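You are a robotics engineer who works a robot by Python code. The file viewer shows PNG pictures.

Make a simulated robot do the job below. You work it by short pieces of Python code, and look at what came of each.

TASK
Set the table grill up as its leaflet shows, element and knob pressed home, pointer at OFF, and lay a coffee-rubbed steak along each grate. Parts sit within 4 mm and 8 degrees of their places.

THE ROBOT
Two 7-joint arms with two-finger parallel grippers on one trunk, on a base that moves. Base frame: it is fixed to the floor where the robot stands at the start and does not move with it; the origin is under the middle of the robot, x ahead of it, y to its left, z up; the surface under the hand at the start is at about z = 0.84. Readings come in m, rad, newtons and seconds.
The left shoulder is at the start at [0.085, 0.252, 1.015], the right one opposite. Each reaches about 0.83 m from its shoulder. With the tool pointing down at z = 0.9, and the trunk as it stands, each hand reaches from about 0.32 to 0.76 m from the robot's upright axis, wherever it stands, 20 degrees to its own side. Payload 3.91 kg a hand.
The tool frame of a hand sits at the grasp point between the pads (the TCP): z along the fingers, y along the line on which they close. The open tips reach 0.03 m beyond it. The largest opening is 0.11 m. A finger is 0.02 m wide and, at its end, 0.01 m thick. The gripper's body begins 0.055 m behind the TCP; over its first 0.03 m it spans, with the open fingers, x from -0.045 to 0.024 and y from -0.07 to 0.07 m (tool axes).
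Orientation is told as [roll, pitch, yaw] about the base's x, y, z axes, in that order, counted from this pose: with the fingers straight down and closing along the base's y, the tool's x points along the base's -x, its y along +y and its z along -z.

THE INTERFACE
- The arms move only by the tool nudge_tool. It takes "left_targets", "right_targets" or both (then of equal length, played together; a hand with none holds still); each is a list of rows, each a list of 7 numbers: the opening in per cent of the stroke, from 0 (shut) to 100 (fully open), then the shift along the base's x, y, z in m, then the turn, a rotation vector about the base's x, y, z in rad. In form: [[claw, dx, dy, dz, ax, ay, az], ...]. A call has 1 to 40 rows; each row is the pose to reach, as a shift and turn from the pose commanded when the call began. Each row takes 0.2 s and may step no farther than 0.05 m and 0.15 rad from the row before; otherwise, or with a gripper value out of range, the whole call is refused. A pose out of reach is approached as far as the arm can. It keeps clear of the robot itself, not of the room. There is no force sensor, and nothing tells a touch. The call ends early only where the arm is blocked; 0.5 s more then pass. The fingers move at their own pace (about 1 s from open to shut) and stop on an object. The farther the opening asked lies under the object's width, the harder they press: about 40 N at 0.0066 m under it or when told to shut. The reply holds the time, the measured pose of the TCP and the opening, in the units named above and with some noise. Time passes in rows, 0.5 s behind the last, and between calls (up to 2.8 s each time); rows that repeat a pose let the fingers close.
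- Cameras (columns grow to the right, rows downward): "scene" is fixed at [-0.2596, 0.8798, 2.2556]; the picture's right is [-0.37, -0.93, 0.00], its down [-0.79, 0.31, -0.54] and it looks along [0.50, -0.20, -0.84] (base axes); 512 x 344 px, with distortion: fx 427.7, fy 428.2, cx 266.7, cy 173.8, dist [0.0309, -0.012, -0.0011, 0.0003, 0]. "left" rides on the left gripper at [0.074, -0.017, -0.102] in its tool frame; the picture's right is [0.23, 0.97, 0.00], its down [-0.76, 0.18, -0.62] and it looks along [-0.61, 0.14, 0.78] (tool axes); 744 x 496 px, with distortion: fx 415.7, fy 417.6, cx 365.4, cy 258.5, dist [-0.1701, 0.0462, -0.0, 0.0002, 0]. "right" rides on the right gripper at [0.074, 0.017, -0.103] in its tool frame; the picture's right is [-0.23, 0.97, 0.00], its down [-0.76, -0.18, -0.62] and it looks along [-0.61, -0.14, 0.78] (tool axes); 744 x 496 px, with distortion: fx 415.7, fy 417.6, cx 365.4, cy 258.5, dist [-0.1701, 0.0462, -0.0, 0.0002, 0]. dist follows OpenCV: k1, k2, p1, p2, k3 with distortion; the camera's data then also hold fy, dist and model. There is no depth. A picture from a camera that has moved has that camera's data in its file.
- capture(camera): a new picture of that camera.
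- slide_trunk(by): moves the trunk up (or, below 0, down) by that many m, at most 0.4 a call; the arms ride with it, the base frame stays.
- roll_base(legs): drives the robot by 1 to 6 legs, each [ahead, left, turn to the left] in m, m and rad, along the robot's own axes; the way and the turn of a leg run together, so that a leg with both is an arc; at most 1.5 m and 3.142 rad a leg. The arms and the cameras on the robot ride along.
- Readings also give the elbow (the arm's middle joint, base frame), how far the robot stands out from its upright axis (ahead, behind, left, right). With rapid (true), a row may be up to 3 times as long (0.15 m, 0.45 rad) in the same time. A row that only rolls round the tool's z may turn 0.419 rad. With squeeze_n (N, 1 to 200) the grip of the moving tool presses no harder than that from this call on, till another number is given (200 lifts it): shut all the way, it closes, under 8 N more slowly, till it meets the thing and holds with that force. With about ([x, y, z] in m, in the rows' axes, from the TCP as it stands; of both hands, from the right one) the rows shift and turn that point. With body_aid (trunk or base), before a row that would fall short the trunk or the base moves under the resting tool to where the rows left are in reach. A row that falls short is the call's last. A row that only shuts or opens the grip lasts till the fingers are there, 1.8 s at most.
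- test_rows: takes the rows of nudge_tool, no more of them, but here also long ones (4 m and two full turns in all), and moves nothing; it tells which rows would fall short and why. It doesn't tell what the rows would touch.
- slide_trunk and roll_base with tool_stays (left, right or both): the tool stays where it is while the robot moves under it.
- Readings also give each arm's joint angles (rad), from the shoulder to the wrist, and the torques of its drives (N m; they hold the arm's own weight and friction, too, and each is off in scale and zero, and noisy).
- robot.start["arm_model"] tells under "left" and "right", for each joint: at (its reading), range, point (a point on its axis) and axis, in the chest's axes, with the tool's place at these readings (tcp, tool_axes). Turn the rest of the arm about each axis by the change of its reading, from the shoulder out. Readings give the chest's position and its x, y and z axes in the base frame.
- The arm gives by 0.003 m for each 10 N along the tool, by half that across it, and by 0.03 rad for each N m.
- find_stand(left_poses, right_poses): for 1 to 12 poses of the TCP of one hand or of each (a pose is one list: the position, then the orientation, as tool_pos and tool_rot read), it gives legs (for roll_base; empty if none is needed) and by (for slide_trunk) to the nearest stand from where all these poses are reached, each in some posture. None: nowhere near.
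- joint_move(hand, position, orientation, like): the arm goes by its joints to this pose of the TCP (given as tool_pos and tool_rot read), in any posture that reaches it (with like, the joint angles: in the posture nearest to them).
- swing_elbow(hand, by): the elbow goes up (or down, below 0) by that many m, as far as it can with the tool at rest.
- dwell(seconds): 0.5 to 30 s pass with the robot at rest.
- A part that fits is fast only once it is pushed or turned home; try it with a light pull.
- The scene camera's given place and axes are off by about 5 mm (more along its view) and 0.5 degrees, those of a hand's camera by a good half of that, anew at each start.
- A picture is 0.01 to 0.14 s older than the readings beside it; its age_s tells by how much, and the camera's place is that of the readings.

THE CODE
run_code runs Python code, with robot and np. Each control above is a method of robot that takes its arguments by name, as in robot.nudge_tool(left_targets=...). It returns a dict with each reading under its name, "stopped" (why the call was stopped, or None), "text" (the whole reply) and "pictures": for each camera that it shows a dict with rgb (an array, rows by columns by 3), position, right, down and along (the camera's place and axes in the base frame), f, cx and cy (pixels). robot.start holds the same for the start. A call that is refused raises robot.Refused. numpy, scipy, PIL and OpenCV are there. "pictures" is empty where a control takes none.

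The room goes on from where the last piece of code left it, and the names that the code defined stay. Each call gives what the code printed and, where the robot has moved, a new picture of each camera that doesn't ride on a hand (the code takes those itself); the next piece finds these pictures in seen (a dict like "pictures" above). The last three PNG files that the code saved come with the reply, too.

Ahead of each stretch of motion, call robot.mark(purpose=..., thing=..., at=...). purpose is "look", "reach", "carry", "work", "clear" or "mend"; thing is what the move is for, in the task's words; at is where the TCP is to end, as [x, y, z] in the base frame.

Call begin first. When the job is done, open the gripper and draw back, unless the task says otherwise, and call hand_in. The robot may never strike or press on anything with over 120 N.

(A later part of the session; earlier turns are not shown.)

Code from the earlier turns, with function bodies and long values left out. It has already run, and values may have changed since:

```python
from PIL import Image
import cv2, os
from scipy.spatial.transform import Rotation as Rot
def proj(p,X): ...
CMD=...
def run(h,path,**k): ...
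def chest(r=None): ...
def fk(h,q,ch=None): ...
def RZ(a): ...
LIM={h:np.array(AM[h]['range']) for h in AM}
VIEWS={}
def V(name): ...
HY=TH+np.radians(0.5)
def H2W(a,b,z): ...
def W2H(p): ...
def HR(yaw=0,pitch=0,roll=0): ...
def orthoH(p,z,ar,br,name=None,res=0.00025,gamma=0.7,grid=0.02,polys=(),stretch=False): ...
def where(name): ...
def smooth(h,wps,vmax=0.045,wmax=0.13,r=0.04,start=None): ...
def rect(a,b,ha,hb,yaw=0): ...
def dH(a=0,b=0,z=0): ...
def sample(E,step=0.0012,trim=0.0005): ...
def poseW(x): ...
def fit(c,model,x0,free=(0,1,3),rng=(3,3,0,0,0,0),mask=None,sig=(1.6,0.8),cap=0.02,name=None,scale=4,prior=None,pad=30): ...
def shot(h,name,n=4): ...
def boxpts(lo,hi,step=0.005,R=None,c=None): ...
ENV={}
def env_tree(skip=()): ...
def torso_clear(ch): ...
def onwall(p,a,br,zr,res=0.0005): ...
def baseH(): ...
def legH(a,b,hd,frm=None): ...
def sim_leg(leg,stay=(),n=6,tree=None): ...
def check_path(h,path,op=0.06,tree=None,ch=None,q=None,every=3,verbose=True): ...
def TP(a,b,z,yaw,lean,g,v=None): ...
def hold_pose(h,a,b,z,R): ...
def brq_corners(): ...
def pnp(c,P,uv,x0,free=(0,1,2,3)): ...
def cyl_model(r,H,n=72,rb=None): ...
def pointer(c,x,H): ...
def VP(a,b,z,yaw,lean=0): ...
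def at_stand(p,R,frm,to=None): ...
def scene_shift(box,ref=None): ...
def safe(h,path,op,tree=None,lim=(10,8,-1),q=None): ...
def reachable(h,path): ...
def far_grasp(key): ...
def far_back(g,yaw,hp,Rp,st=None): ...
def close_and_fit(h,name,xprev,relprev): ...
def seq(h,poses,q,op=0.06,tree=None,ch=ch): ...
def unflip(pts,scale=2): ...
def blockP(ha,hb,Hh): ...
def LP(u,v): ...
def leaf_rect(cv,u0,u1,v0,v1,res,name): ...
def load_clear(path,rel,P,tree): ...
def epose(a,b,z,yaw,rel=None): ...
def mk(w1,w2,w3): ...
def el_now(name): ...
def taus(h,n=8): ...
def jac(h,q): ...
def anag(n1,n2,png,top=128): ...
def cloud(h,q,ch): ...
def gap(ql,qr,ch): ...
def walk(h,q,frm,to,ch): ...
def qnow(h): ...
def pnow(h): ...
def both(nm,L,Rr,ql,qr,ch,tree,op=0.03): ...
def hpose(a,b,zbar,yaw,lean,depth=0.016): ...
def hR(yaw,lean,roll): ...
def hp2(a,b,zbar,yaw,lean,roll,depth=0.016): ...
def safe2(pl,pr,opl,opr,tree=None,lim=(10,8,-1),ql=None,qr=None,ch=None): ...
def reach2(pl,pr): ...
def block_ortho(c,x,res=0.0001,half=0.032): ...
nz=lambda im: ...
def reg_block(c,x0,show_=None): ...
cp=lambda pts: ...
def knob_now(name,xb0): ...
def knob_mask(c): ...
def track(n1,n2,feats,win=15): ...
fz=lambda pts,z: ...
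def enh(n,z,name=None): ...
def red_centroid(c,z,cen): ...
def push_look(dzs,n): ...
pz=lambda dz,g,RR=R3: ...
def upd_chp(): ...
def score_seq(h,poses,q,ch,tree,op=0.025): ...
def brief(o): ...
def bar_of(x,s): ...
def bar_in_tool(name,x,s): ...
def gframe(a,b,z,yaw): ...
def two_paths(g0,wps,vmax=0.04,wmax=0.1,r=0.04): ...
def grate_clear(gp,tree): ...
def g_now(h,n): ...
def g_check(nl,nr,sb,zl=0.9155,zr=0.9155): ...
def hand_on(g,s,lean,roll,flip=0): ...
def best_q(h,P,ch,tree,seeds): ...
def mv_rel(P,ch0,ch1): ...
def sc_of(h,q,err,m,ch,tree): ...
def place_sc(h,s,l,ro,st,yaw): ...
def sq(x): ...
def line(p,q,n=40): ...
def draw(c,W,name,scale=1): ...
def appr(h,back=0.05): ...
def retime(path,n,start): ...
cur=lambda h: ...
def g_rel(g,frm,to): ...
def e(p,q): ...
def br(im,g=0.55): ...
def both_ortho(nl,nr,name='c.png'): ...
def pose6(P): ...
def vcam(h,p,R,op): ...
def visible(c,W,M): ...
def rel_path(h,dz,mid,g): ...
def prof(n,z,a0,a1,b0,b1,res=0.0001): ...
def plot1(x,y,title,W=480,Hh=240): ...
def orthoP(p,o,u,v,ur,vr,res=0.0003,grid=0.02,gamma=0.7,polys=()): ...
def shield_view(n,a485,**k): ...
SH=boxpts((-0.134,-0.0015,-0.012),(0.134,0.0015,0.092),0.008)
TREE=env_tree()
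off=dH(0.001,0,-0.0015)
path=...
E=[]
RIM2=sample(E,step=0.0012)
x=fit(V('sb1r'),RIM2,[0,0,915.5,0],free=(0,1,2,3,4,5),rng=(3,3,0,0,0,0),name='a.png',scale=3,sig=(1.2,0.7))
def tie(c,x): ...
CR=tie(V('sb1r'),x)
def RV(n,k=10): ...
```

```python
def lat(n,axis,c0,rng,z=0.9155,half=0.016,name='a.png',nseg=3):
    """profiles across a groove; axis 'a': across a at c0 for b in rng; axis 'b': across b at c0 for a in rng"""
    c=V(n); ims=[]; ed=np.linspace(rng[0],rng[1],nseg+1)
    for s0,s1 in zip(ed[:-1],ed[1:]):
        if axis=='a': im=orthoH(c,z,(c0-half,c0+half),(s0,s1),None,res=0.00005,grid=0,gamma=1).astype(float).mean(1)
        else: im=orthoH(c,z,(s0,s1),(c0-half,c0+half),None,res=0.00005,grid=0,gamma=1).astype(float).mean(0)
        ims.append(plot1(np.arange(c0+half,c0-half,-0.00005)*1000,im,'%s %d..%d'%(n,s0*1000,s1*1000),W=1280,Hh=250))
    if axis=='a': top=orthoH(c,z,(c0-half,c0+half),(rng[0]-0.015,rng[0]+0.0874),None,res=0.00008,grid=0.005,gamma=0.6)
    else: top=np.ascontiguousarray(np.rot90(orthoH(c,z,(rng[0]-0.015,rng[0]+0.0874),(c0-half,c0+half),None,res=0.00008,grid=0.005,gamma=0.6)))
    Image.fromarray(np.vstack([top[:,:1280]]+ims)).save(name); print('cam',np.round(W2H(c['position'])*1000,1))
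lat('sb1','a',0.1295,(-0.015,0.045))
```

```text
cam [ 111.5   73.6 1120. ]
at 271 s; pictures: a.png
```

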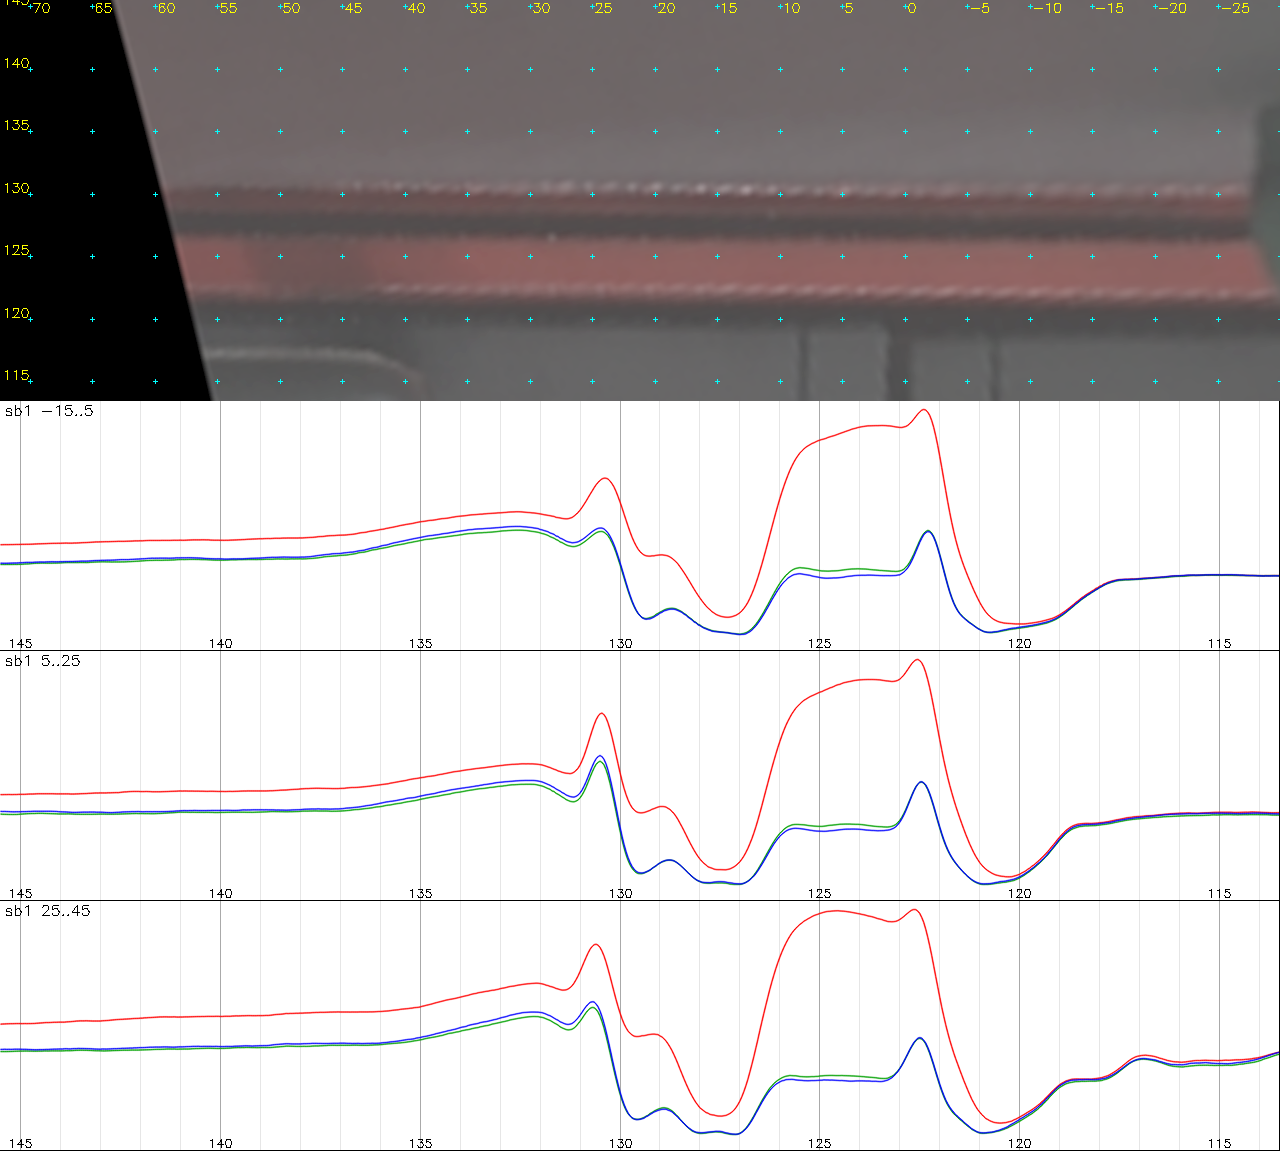

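```python
def edge(c,axis,c0,rng,z,sign,w=(1,0,0),half=0.0012,step=0.004):
    """sub-pixel line near c0; sign: +1 if brighter toward larger coordinate; returns position at 0 (mm), yaw (deg), rms"""
    out=[]; res=0.00005
    for s0 in np.arange(rng[0],rng[1]-1e-9,step):
        if axis=='a': im=orthoH(c,z,(c0-half-0.001,c0+half+0.001),(s0,s0+step),None,res=res,grid=0,gamma=1).astype(float).mean(1)
        else: im=orthoH(c,z,(s0,s0+step),(c0-half-0.001,c0+half+0.001),None,res=res,grid=0,gamma=1).astype(float).mean(0)
        y=im@np.array(w,float); g=-sign*np.gradient(cv2.GaussianBlur(y.reshape(-1,1),(0,0),3).ravel()); g[:20]=g[-20:]=0
        k=np.argmax(g); ww=np.clip(g-0.5*g[k],0,None); ww[np.abs(np.arange(len(g))-k)>16]=0
        out.append((s0+step/2,c0+half+0.001-res*(ww@np.arange(len(g)))/(ww.sum()+1e-9)))
    o=np.array(out)*1000; pf=np.polyfit(o[:,0],o[:,1],1); rs=o[:,1]-np.polyval(pf,o[:,0]); k=np.abs(rs)<2.2*rs.std()+1e-6; pf=np.polyfit(o[k,0],o[k,1],1)
    yaw=np.degrees(pf[0])*(-1 if axis=='a' else 1)
    return np.round([pf[1],yaw,np.std(o[k,1]-np.polyval(pf,o[k,0]))],2)
c=V('sb1')
print('groove near',edge(c,'a',0.1263,(-0.024,0.056),0.9155,-1,w=(1,-0.5,0)))
print('rim inner',edge(c,'a',0.122,(-0.024,0.056),0.9155,1,w=(1,-0.5,0)))
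print('right rim in',edge(c,'b',-0.137,(0.03,0.09),0.9155,-1,w=(1,-0.5,0),half=0.002))
orthoH(c,1.0255,(0.12,0.14),(0.005,0.075),'a.png',res=0.00005,grid=0.005,gamma=0.7)
print('top near',edge(c,'a',0.1284,(0.014,0.062),1.0255,1,w=(1,1,1)),'top far',edge(c,'a',0.1305,(0.014,0.062),1.0255,-1,w=(-1,0,2)))
m=np.zeros((496,744),np.uint8); cv2.fillConvexPoly(m,cv2.convexHull(np.round(proj(c,np.array([H2W(a_,b_,z_) for a_ in (0.128,0.131) for b_ in (-0.135,0.06) for z_ in (0.938,1.026)]))).astype(np.int32)),1)
print(np.round(fit(c,RIM2,[-1.2,-1,915.5,0],free=(0,1,3),rng=(1,2,0,0,0,0),mask=cv2.dilate(m,np.ones((3,3),np.uint8))>0,name='b.png',scale=2),2),fit.score)
```

```text
groove near [126.24  -0.31   0.03]
rim inner [121.8   -0.21   0.1 ]
right rim in [-135.24   -0.12    0.02]
top near [128.39  -0.35   0.01] top far [129.3   -0.04   0.  ]
[ -1.49  -0.33 915.5   -0.24   0.     0.  ] 0.9982807157605124
at 271 s; pictures: a.png, b.png
```

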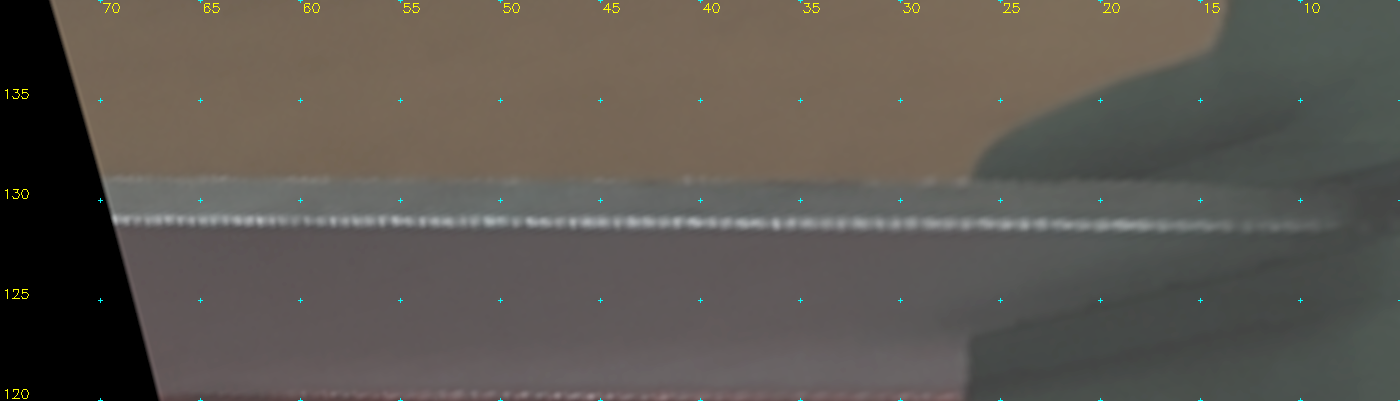

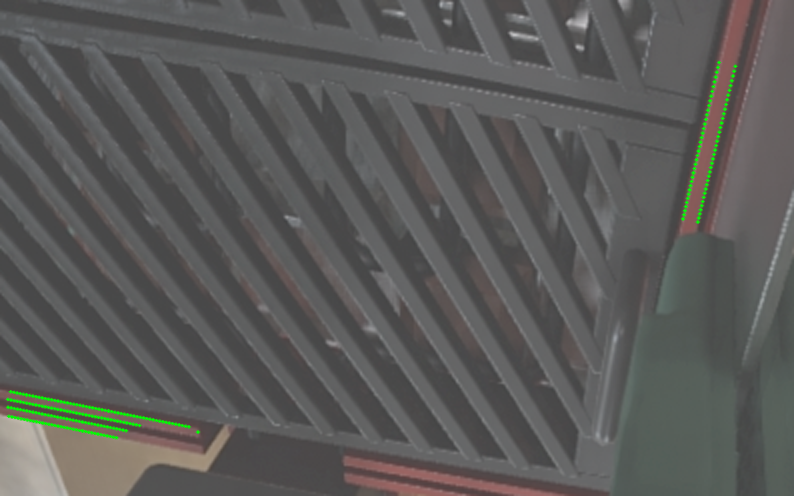

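```python
def step(da=0,db=0,dz=0,yaw=0,ra=0,rb=0,n=2,L=0.0805,g=None,base=None):
    """increment (mm, deg) of the left hand, turning about the point L along the tool"""
    p,R,g0=base or cur('left'); B=p+R[:,2]*L; out=[]
    for i in range(1,n+1):
        s=i/n; Q=Rot.from_rotvec(RZ(HY)@np.radians([ra,rb,yaw])*s).as_matrix()
        out.append((B+dH(da*s/1000,db*s/1000,dz*s/1000)-Q@R[:,2]*L,Q@R,g0 if g is None else g))
    return out
r=run('left',step(-1.5,5.4,-17,ra=1.0,n=3))
a=shot('left','sb2',8); where('sb2'); c=RV('sb2r')
lat('sb2','a',0.1295,(-0.009,0.051))
Image.fromarray(orthoP(c,(0.1284,0,0),(0,-1,0),(0,0,1),(-0.15,0.15),(0.90,1.02),res=0.0002,grid=0.01,gamma=0.6)).save('c.png')
```

```text
left pos [0.5832 0.5228 0.9992] rpy [ 0.     0.015 -1.257] w 0.0016 err mm [ 0.6 -1.3 -0.3] deg [-0.13 -0.04 -0.02]
   q [ 2.068  0.445 -1.279  1.581  1.548 -1.866 -0.295] tau [18.86  0.18  8.82  0.91  0.11 -0.15 -0.06]
sb2 tool(cam) H [ 127.7    3.3 1000.6] rpy [  0.1    0.85 -90.21] minus reading [-1.4  0.7  1.4] minus cmd [-1.3 -0.7  1.1]
cam [ 110.1   77.2 1103.3]
at 272 s; pictures: scene, a.png, c.png
```

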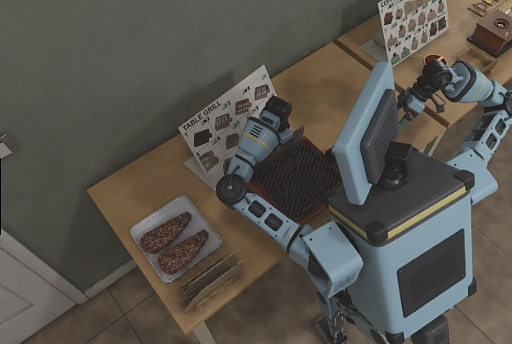

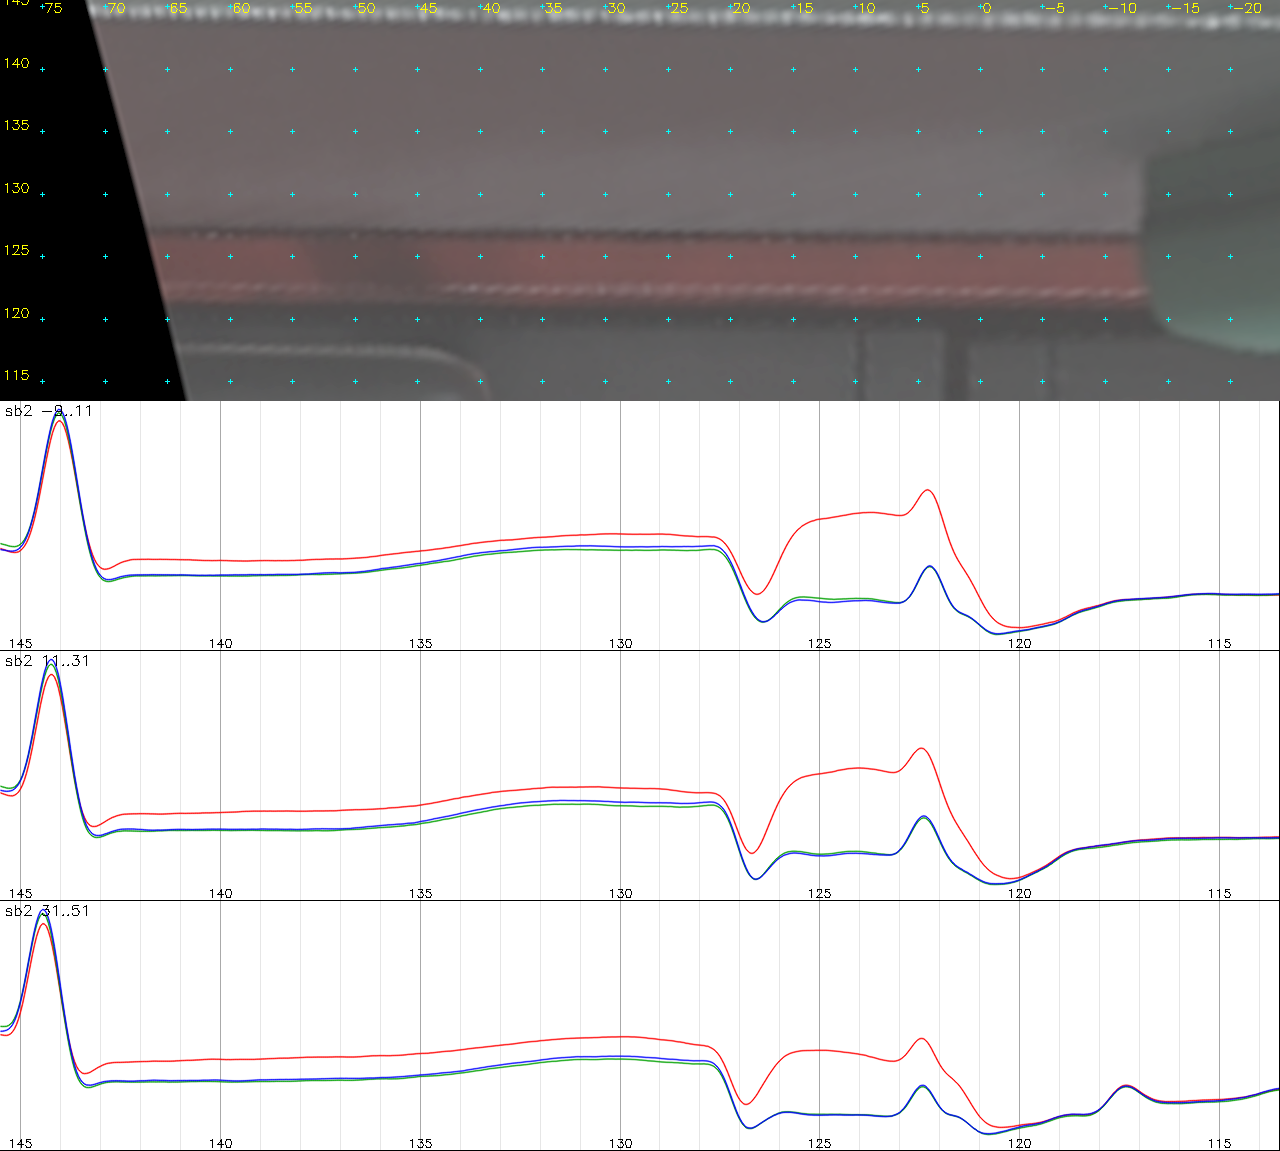

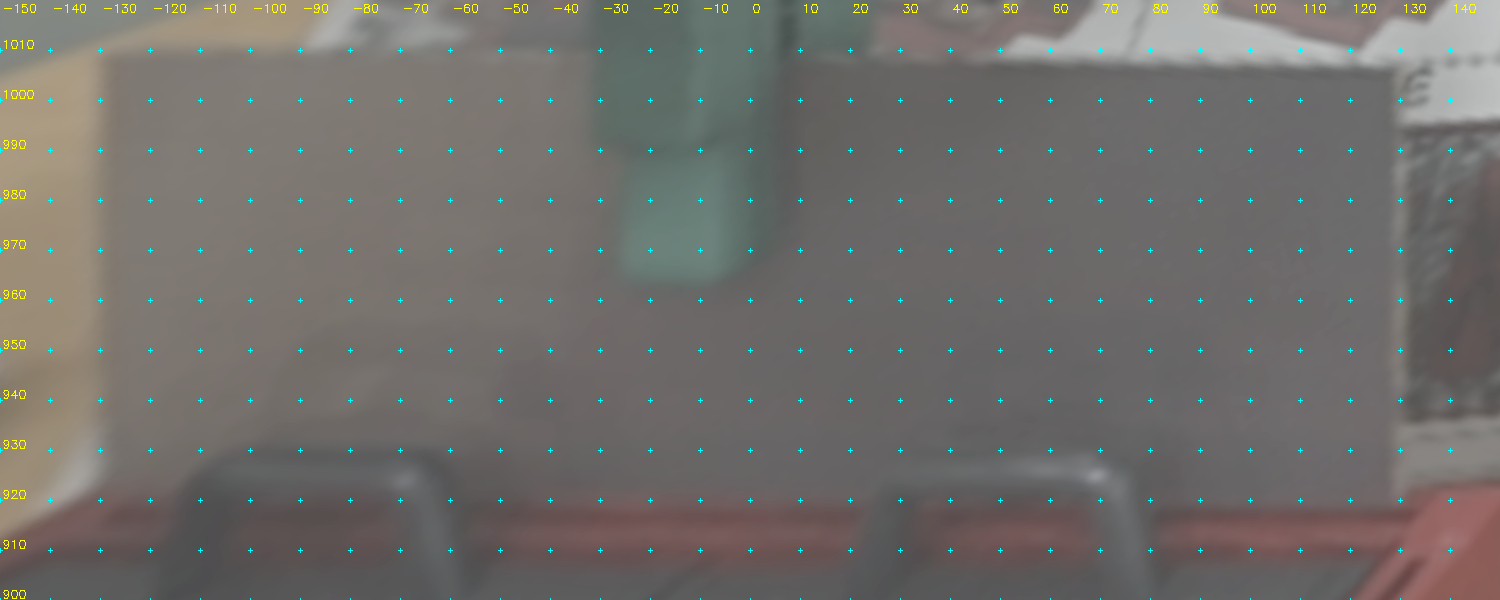

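```python
p1=step(0.5,0,-1.5,n=1); p2=step(0,0,-8.5,n=3,base=p1[-1])
r=run('left',p1+p2)
a=shot('left','sb3',8); where('sb3'); c=RV('sb3r')
lat('sb3','a',0.1295,(-0.009,0.051))
Image.fromarray(orthoP(c,(0.1284,0,0),(0,-1,0),(0,0,1),(-0.15,0.15),(0.90,1.02),res=0.0002,grid=0.01,gamma=0.6)).save('c.png')
```

```text
left pos [0.5837 0.5235 0.9886] rpy [ 0.004  0.01  -1.258] w 0.0016 err mm [ 0.6 -0.7 -0.9] deg [-0.34 -0.35 -0.08]
   q [ 2.143  0.473 -1.415  1.593  1.618 -1.758 -0.297] tau [18.08  0.    8.28 -0.33 -0.08 -0.65 -0.16]
sb3 tool(cam) H [129.2   3.9 992.1] rpy [  0.01   0.59 -90.28] minus reading [-0.6  0.7  3.5] minus cmd [-0.3 -0.1  2.6]
cam [ 111.8   78.2 1094.4]
at 273 s; pictures: scene, a.png, c.png
```

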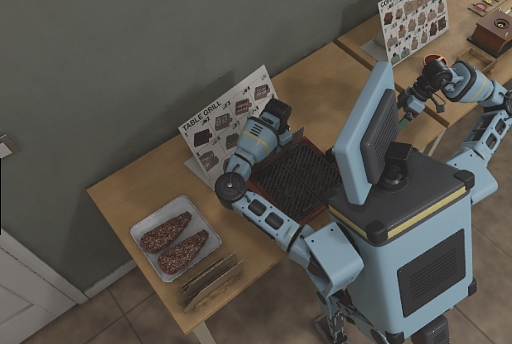

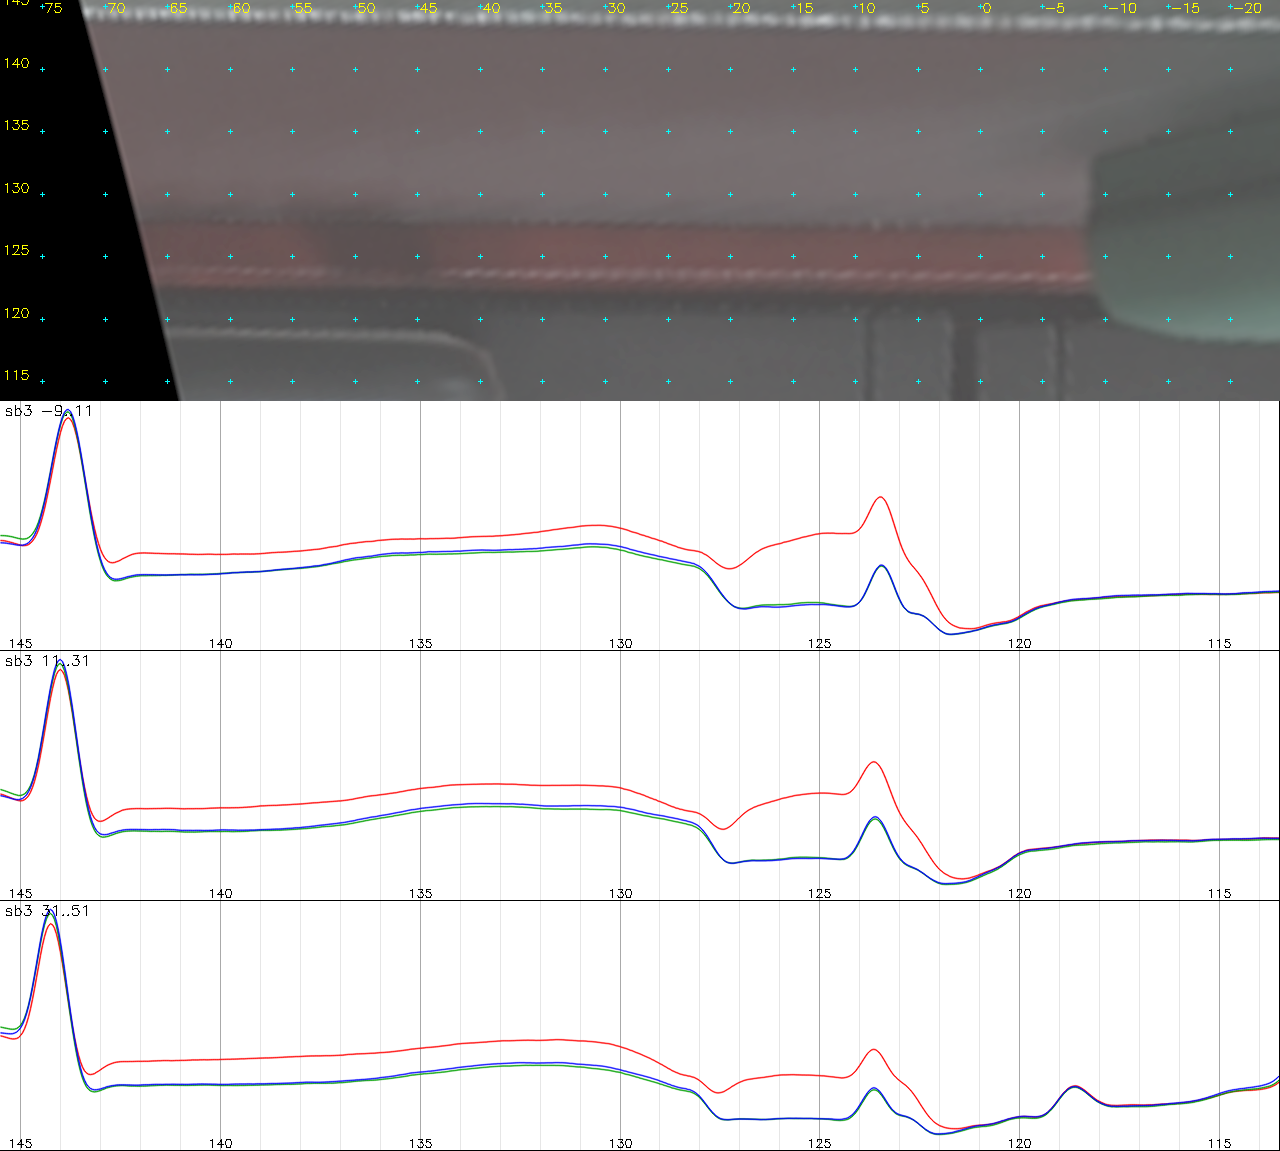

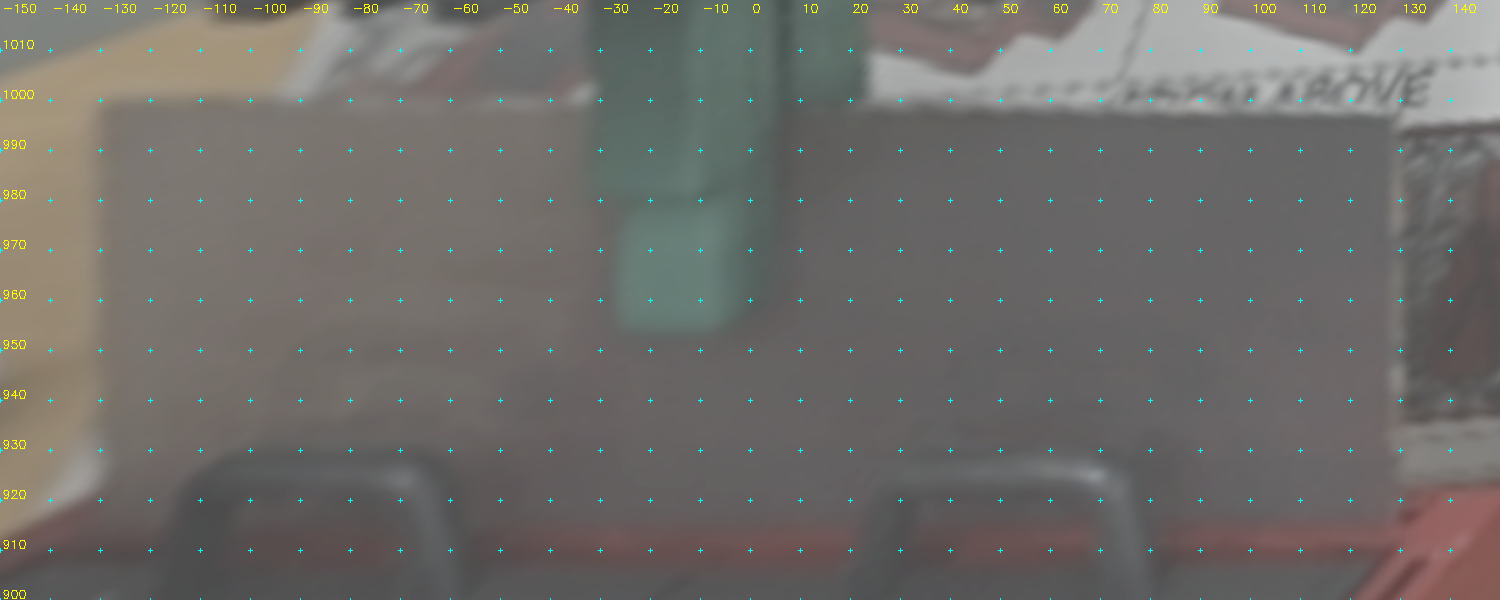

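```python
r=run('left',step(0.2,0,-12,ra=-0.9,n=3))
a=shot('left','sb4',8); where('sb4'); c=RV('sb4r')
Image.fromarray(orthoP(c,(0.1284,0,0),(0,-1,0),(0,0,1),(-0.15,0.15),(0.90,1.02),res=0.0002,grid=0.01,gamma=0.6)).save('c.png')
```

```text
left pos [0.5817 0.5251 0.9774] rpy [-0.003  0.004 -1.257] w 0.0016 err mm [-1.2 -0.4 -0.1] deg [ 0.07  0.2  -0.02]
   q [ 2.121  0.478 -1.419  1.597  1.606 -1.74  -0.3  ] tau [18.32 -0.06  8.86  0.46  0.07 -0.11 -0.11]
sb4 tool(cam) H [130.    3.8 980.2] rpy [ -0.16   0.17 -90.26] minus reading [ 1.6 -1.4  2.8] minus cmd [ 0.3 -1.4  2.7]
at 274 s; pictures: scene, c.png
```

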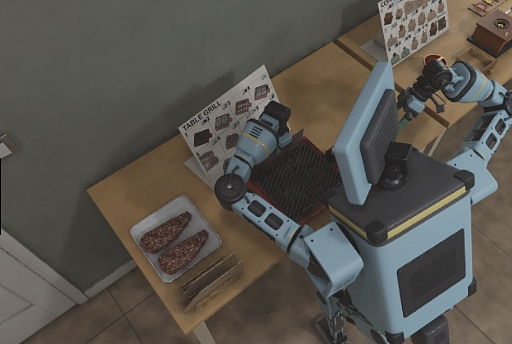

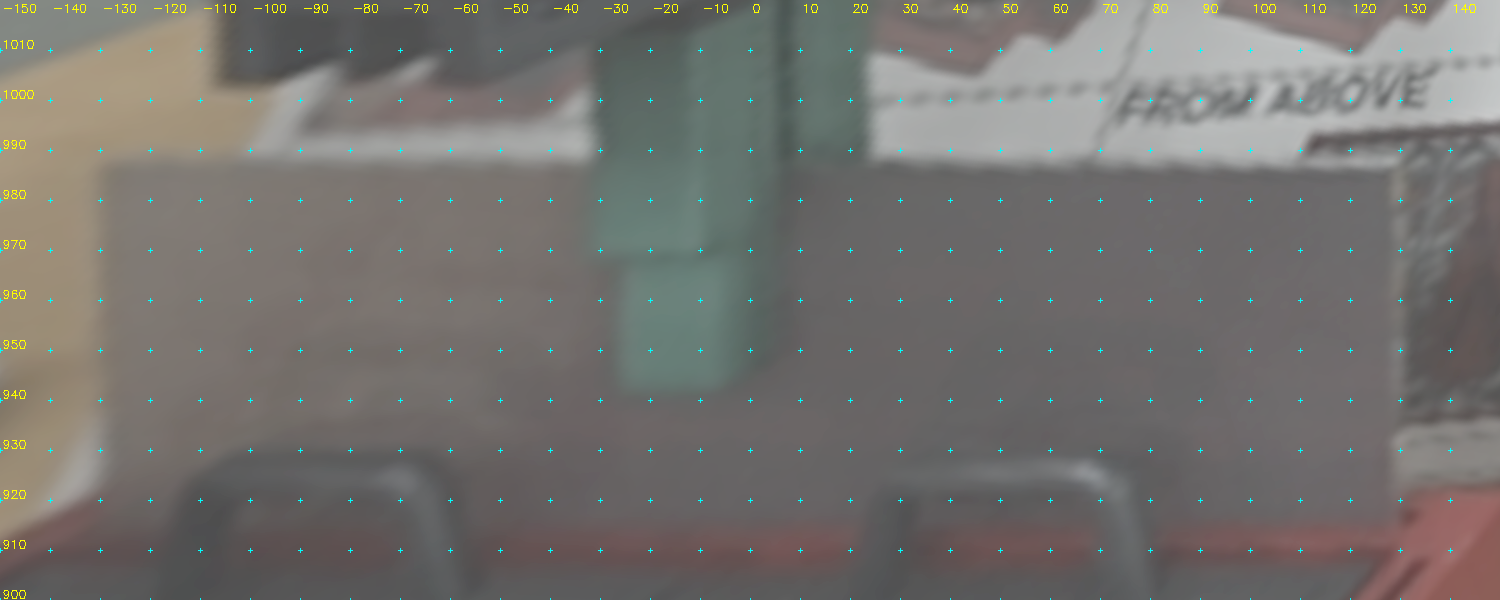

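```python
r=run('left',step(0,0,-7,ra=-0.15,n=2))
a=shot('left','sb5',8); where('sb5'); c=RV('sb5r')
Image.fromarray(orthoP(c,(0.1284,0,0),(0,-1,0),(0,0,1),(-0.15,0.15),(0.90,1.02),res=0.0002,grid=0.01,gamma=0.6)).save('c.png')
```

```text
left pos [0.5842 0.5244 0.9766] rpy [ 0.004 -0.002 -1.261] w 0.0016 err mm [ 1.3 -1.3  6.1] deg [ 0.01 -0.24 -0.25]
   q [ 2.115  0.482 -1.415  1.6    1.599 -1.735 -0.302] tau [11.22  0.16  4.6   0.75  0.01  0.35 -0.14]
sb5 tool(cam) H [128.9   3.7 979.3] rpy [  0.16  -0.17 -90.34] minus reading [-1.6 -0.1  2.7] minus cmd [-0.8 -1.8  8.8]
at 275 s; pictures: scene, c.png
```

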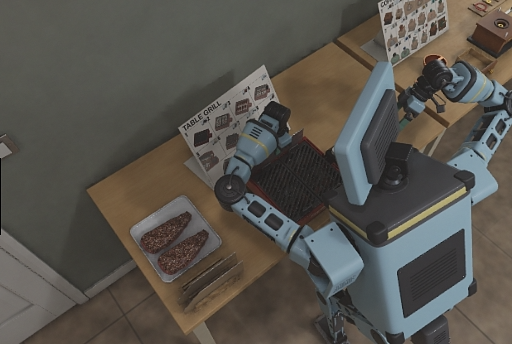

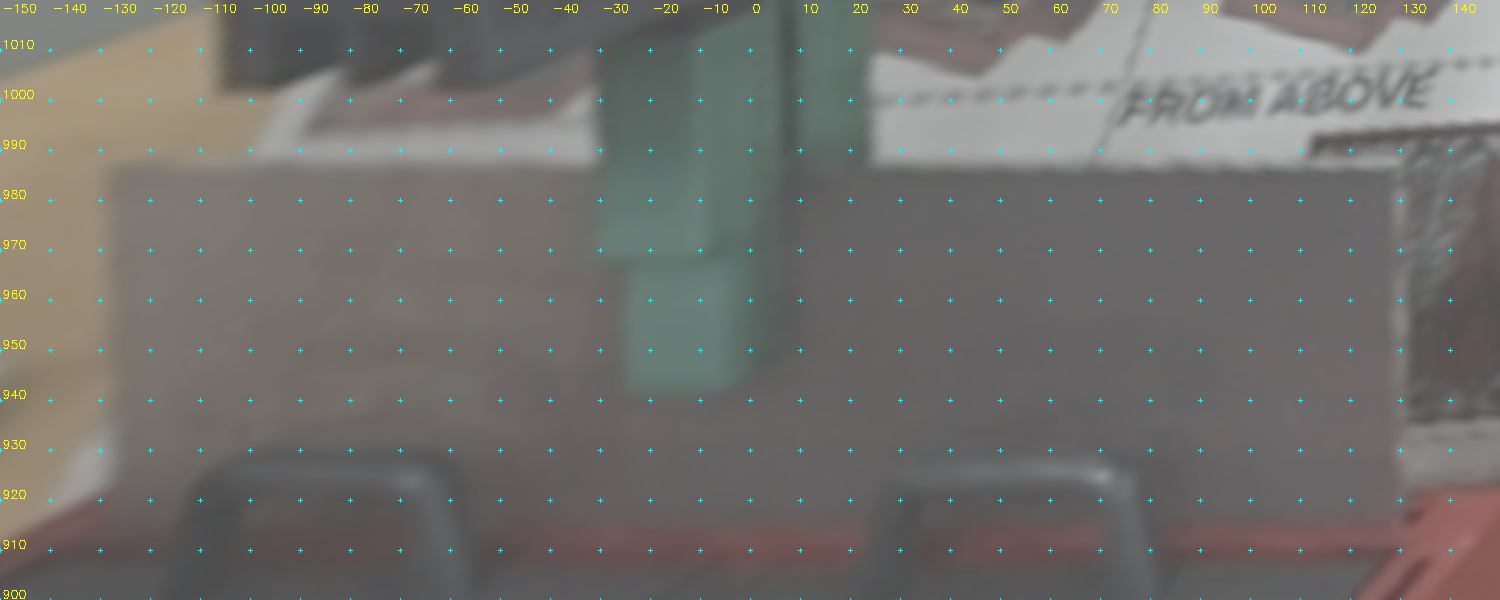

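```python
ENV['shB']=boxpts((0.128,-0.13,0.915),(0.131,0.13,0.987),0.006); TREE=env_tree()
p0=CMD['left']['p']+np.array([0,0,0.0055]); R0=CMD['left']['R']
offr=dH(0.0012,0.0008,-0.002)
pg,Rg=VP(-0.085,0.488,0.932,-91.1); pg=pg+offr
op=[(p0,R0,20)]*3
path=smooth('left',[(p0+np.array([0,0,0.062]),R0,20,0.025),(H2W(0.06,0.30,1.03),HR(-90.5),20,0.048),(pg+np.array([0,0,0.07]),Rg,20,0.048),(pg,Rg,20,0.02)],start=dict(p=p0,R=R0,g=20),r=0.02)
safe('left',path,0.023,tree=env_tree(('shields',)))
if reachable('left',op+path):
    robot.mark(purpose='clear',thing='back shield',at=[float(x) for x in p0+np.array([0,0,0.06])])
    r=run('left',op+path[:3]); c=RV('sb6r',6)
    Image.fromarray(orthoP(c,(0.1284,0,0),(0,-1,0),(0,0,1),(-0.15,0.15),(0.90,1.02),res=0.0002,grid=0.01,gamma=0.6)).save('c.png')
    robot.mark(purpose='reach',thing='side shield',at=[float(x) for x in pg])
    r=run('left',path[3:]); a=shot('left','rk5',8); where('rk5')
    Image.fromarray(br(a['rgb'],0.7)).save('a.png')
    orthoH(V('rk5'),0.9405,(-0.13,-0.06),(0.44,0.57),'b.png',res=0.0001,grid=0.01,gamma=0.7)
```

```text
safe {'arm': (116, 'shB', 0), 'body': (68, 'shB', 0), 'fing': (10, 'shB', 0), 'self': 199, 'm': 0.13, 'err': 0}
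left pos [0.5723 0.5416 1.0381] rpy [ 0.006 -0.003 -1.261] w 0.022 err mm [-0.6 -0.4  0.6] deg [-0.01 -0.37 -0.22]
   q [ 2.197  0.513 -1.344  1.604  1.676 -1.841 -0.311] tau [17.02  0.04  8.51  0.56  0.21 -0.1  -0.12]
left pos [0.2305 0.9182 0.9302] rpy [-0.001  0.001 -1.281] w 0.022 err mm [ 0.1 -1.2  0.2] deg [ 0.04  0.07 -0.3 ]
   q [ 1.962  2.051 -1.419  2.129  1.641 -1.567 -1.361] tau [-0.23  2.22  7.98 -0.18  0.18 -0.02 -0.16]
rk5 tool(cam) H [-84.5 486.9 932.9] rpy [  0.05   0.04 -91.44] minus reading [-0.3 -0.7  2.7] minus cmd [-0.7 -1.9  2.9]
at 280 s; pictures: scene, c.png, a.png, b.png
```

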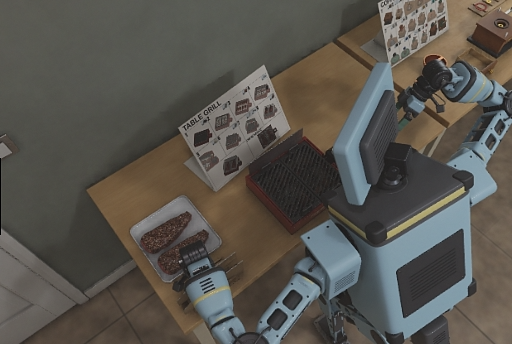

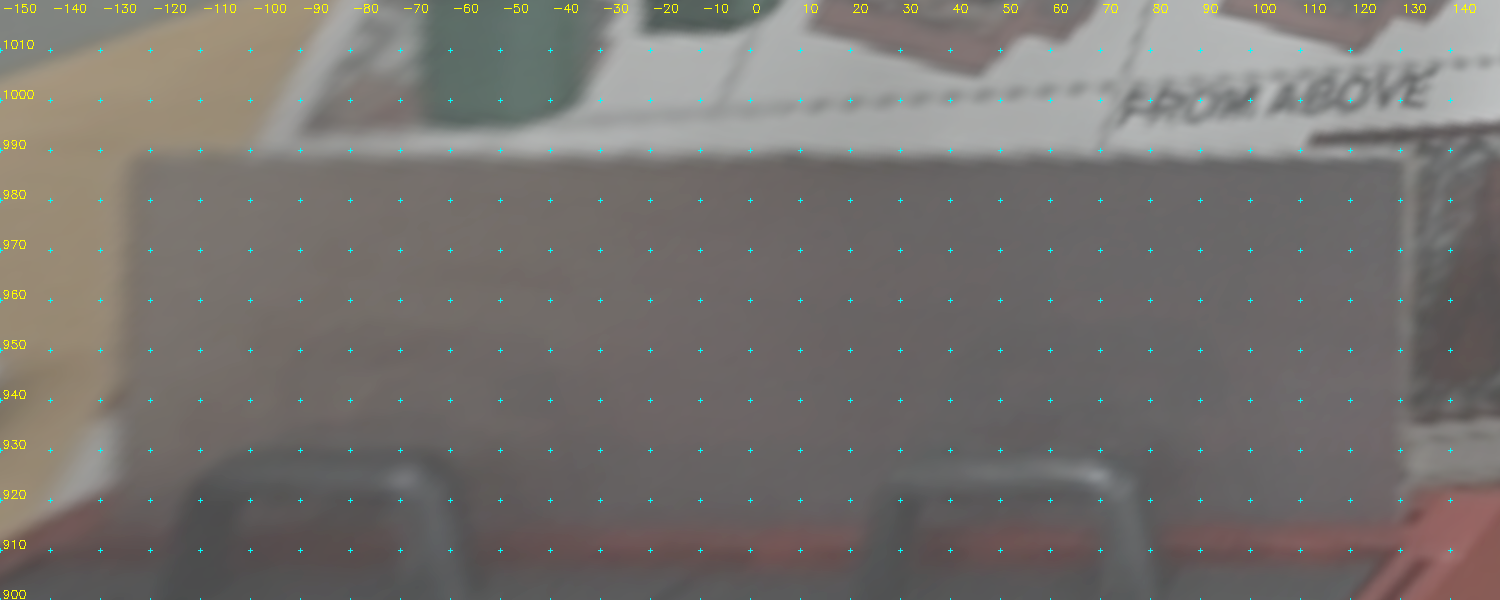

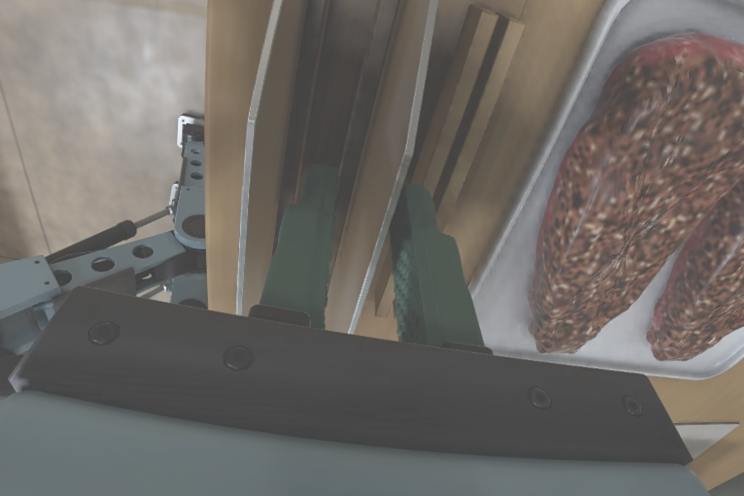

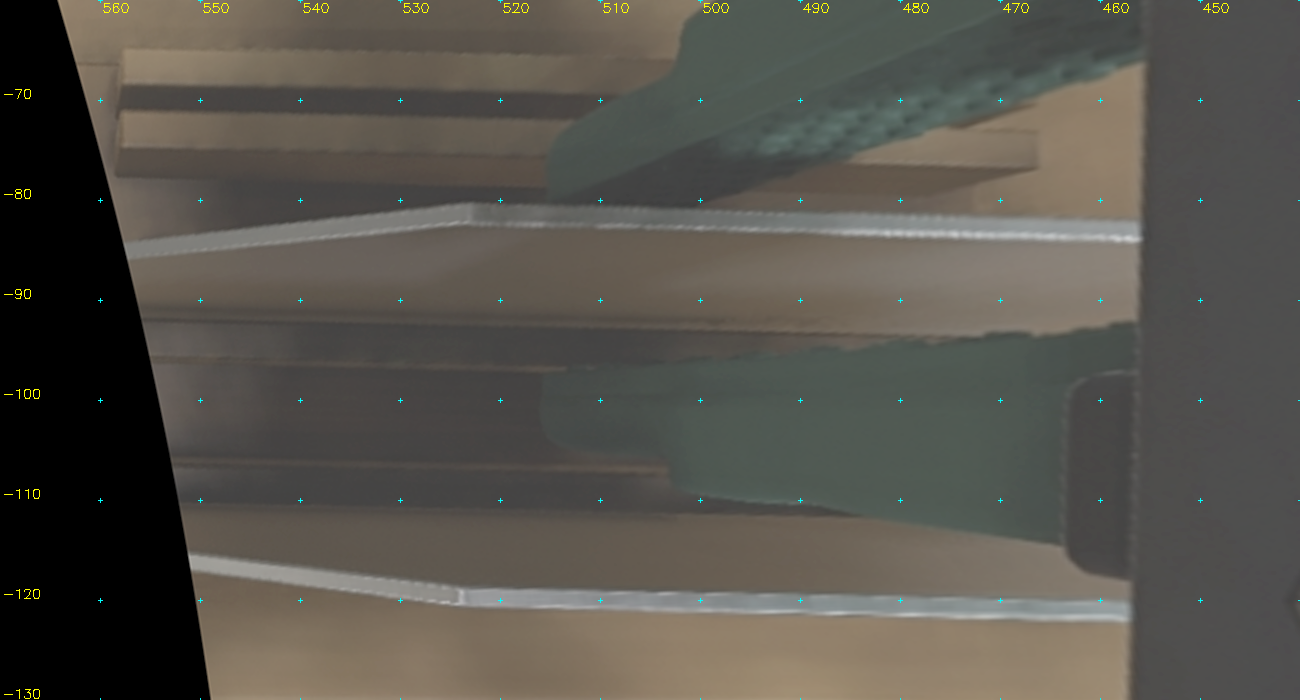

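```python
p=CMD['left']['p']+dH(0.0012,0,0); R=CMD['left']['R']
r=run('left',[(p,R,0)]*4,squeeze_n=200)
ENV['shields']=boxpts((-0.124,0.355,0.84),(-0.117,0.60,0.943),0.007); TREE=env_tree()
SS=np.array([q for q in boxpts((-0.13,-0.0015,-0.009),(0.115,0.0015,0.082),0.007)])
path=smooth('left',[(p+np.array([0,0,0.042]),R,0,0.014),(H2W(-0.04,0.475,1.035)+off,R,0,0.035),(H2W(0.01,0.33,1.05)+off,HR(-75),0,0.048),(H2W(-0.02,-0.05,1.05)+off,HR(-15),0,0.048),(H2W(-0.012,-0.141,1.045)+off,HR(0),0,0.04),(H2W(-0.01,-0.141,1.008)+off,HR(0),0,0.02)],r=0.04,wmax=0.13)
print(len(path),[ (lambda w:(round(w[0]*1000),str(w[1])))(load_clear([x],(np.zeros(3),np.eye(3)),SS,TREE)) for x in path])
safe2(path,[],0.003,0.11,tree=env_tree(('rack',))); print(reachable('left',path))
```

```text
left pos [0.2319 0.9196 0.9302] rpy [-0.003  0.001 -1.279] w 0.0018 err mm [ 0.3 -0.2  0.2] deg [ 0.01  0.18 -0.18]
   q [ 1.96   2.046 -1.417  2.126  1.642 -1.571 -1.36 ] tau [ 0.38  0.95  8.3  -0.69 -0.02  0.33 -0.22]
21 [(1, 'rack'), (1, 'rack'), (12, 'rack'), (40, 'rack'), (64, 'rack'), (79, 'rack'), (83, 'rack'), (88, 'rack'), (63, 'housing'), (51, 'housing'), (45, 'gL'), (36, 'gL'), (30, 'gL'), (30, 'shB'), (24, 'gL'), (22, 'shB'), (19, 'shB'), (14, 'shB'), (10, 'shB'), (12, 'shB'), (9, 'housing')]
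NOT SAFE gap 235
   left {'arm': (108, 'shields', 0), 'body': (56, 'shields', 0), 'fing': (17, 'shields', 0), 'self': 63, 'm': 0.02, 'err': 207.1}
   right {'arm': (256, 'housing', 0), 'body': (287, 'block', 0), 'fing': (206, 'block', 0), 'self': 94, 'm': 0.26, 'err': 0}
True
at 281 s; pictures: scene
```

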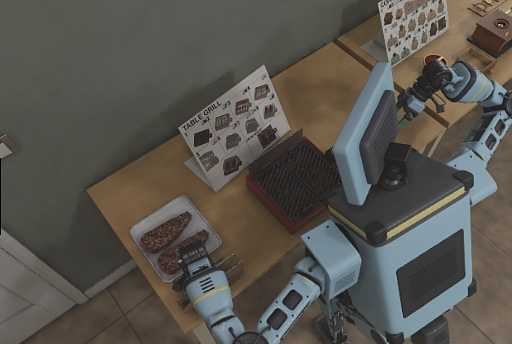

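```python
def ik(h,p,R,q0,ch,iters=80,center=0.02):
    q=np.array(q0,float); lo,hi=LIM[h][:,0]+0.02,LIM[h][:,1]-0.02; mid=(lo+hi)/2; half=(hi-lo)/2
    for it in range(iters):
        t,Rr,pts,axs=fk(h,q,ch)
        e=np.r_[p-t,0.3*Rot.from_matrix(R@Rr.T).as_rotvec()]
        J=np.vstack([np.cross(axs,t-pts).T,0.3*axs.T])
        g=-((q-mid)/half)**7*center*10 if it<iters-15 else np.zeros(7)
        act=np.ones(7)
        for _ in range(3):
            Ja=J*act; Jp=Ja.T@np.linalg.inv(Ja@Ja.T+1e-4*np.eye(6)); dq=(Jp@e+(np.eye(7)-Jp@Ja)@(g*act))*act
            bad=((q>=hi-1e-6)&(dq>0))|((q<=lo+1e-6)&(dq<0))
            if not bad.any(): break
            act[bad]=0
        n=np.abs(dq).max()
        if n>0.3: dq*=0.3/n
        q=np.clip(q+dq,lo,hi)
    t,Rr,pts,axs=fk(h,q,ch)
    err=np.linalg.norm(np.r_[p-t,0.3*Rot.from_matrix(R@Rr.T).as_rotvec()])
    return q,err,np.min(np.minimum(q-LIM[h][:,0],LIM[h][:,1]-q)),pts
path=smooth('left',[(p+np.array([0,0,0.042]),R,0,0.014),(H2W(-0.035,0.475,1.035)+off,R,0,0.035),(H2W(0.02,0.33,1.05)+off,HR(-78),0,0.048),(H2W(-0.028,-0.03,1.055)+off,HR(-18),0,0.048),(H2W(-0.022,-0.141,1.045)+off,HR(0),0,0.04),(H2W(-0.01,-0.141,1.008)+off,HR(0),0,0.02)],r=0.04,wmax=0.13)
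print(len(path),[ (lambda w:(round(w[0]*1000),str(w[1])))(load_clear([x],(np.zeros(3),np.eye(3)),SS,TREE)) for x in path])
safe2(path,[],0.003,0.11,tree=env_tree(('rack',))); print(reachable('left',path))
q=qnow('left'); ch=chest()
for i,(p_,R_,g) in enumerate(path):
    q,err,m,_=ik('left',p_,R_,q,ch,iters=22); print(i,np.round(W2H(p_),3),round(err*1000,1),np.round(q,2))
```

```text
22 [(1, 'rack'), (1, 'rack'), (12, 'rack'), (38, 'rack'), (62, 'rack'), (78, 'rack'), (83, 'rack'), (88, 'steaks'), (68, 'housing'), (52, 'housing'), (52, 'housing'), (41, 'gL'), (36, 'gL'), (37, 'shB'), (33, 'shB'), (28, 'gL'), (30, 'shB'), (25, 'gR'), (22, 'shB'), (19, 'shB'), (16, 'shB'), (9, 'housing')]
NOT SAFE gap 219
   left {'arm': (108, 'shields', 0), 'body': (56, 'shields', 0), 'fing': (17, 'shields', 0), 'self': 58, 'm': 0.02, 'err': 216.4}
   right {'arm': (256, 'housing', 0), 'body': (287, 'block', 0), 'fing': (206, 'block', 0), 'self': 94, 'm': 0.26, 'err': 0}
True
0 [-0.083  0.489  0.944] 0.0 [ 1.88  2.06 -1.32  2.12  1.69 -1.57 -1.37]
1 [-0.082  0.489  0.957] 0.0 [ 1.8   2.07 -1.24  2.11  1.73 -1.56 -1.38]
2 [-0.08   0.488  0.97 ] 0.0 [ 1.73  2.07 -1.15  2.1   1.77 -1.56 -1.38]
3 [-0.064  0.483  0.996] 0.0 [ 1.63  2.03 -1.    2.05  1.82 -1.61 -1.36]
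4 [-0.044  0.475  1.02 ] 0.0 [ 1.51  1.98 -0.83  2.    1.86 -1.65 -1.33]
5 [-0.025  0.45   1.036] 0.0 [ 1.34  1.94 -0.62  1.99  1.89 -1.68 -1.21]
6 [-0.008  0.408  1.04 ] 0.0 [ 1.12  1.88 -0.36  2.03  1.91 -1.68 -1.  ]
7 [0.008 0.364 1.045] 0.0 [ 0.76  1.87  0.01  2.06  1.95 -1.65 -0.8 ]
8 [0.017 0.321 1.048] 0.0 [ 0.52  1.99  0.2   2.08  2.03 -1.53 -0.64]
9 [0.014 0.278 1.049] 0.0 [ 0.41  2.1   0.31  2.13  2.1  -1.43 -0.42]
10 [0.008 0.235 1.05 ] 0.0 [ 0.3   2.18  0.44  2.18  2.15 -1.37 -0.19]
11 [0.003 0.191 1.05 ] 0.0 [ 0.18  2.25  0.59  2.2   2.18 -1.33  0.06]
12 [-0.003  0.148  1.051] 0.0 [ 0.05  2.31  0.77  2.2   2.19 -1.32  0.32]
13 [-0.009  0.105  1.052] 0.0 [-0.09  2.39  0.95  2.18  2.19 -1.33  0.58]
14 [-0.015  0.061  1.052] 0.0 [-0.23  2.47  1.14  2.14  2.16 -1.36  0.84]
15 [-0.021  0.018  1.053] 0.0 [-0.53  2.55  1.48  2.09  2.04 -1.54  1.16]
16 [-0.025 -0.025  1.053] 60.4 [-0.54  2.55  1.48  2.04  2.01 -1.49  1.38]
17 [-0.025 -0.064  1.05 ] 113.3 [-0.56  2.55  1.48  2.    1.98 -1.46  1.57]
18 [-0.023 -0.103  1.047] 163.7 [-0.58  2.55  1.48  1.95  1.94 -1.43  1.75]
19 [-0.02  -0.137  1.04 ] 207.3 [-0.61  2.55  1.48  1.92  1.9  -1.4   1.91]
20 [-0.015 -0.141  1.025] 216.2 [-0.65  2.55  1.48  1.91  1.87 -1.4   1.94]
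21 [-0.009 -0.141  1.006] 216.4 [-0.7   2.55  1.48  1.92  1.82 -1.41  1.94]
at 281 s; pictures: scene
```

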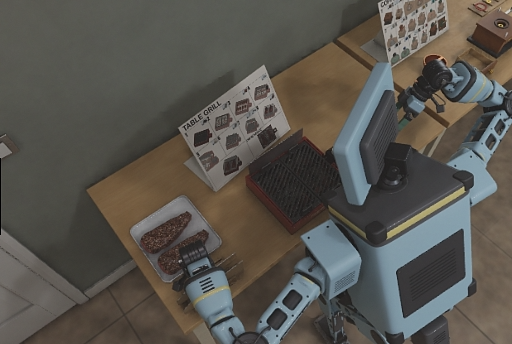

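```python
robot.mark(purpose='carry',thing='right side shield',at=[float(x) for x in H2W(-0.008,-0.141,0.979)])
r=run('left',path); print(r.get('stopped')); a=shot('left','sr1',8); where('sr1'); c=RV('sr1r')
Image.fromarray(np.hstack([br(a['rgb'],0.6),br(c['rgb'],0.6)])).save('a.png')
Image.fromarray(orthoP(c,(0,-0.1422,0),(1,0,0),(0,0,1),(-0.15,0.15),(0.90,1.03),res=0.0002,grid=0.01,gamma=0.6)).save('c.png')
lat('sr1','b',-0.141,(-0.064,-0.028),name='b.png')
```

```text
left pos [0.4947 0.3438 1.0055] rpy [ 0.002 -0.002  0.314] w 0.0018 err mm [-1.5  0.3 -1. ] deg [ 0.14 -0.07 -0.01]
   q [ 2.323  0.119 -1.527  1.696  1.806 -1.614  1.735] tau [16.56  1.55  8.48 -1.21  0.11 -0.07 -0.11]
None
sr1 tool(cam) H [  -9.8 -140.6 1008.7] rpy [-0.02 -0.04 -0.02] minus reading [ 0.6 -0.3  3.2] minus cmd [-0.8  0.4  2.2]
cam [ -85.2 -158.3 1110.2]
at 286 s; pictures: scene, a.png, c.png, b.png
```

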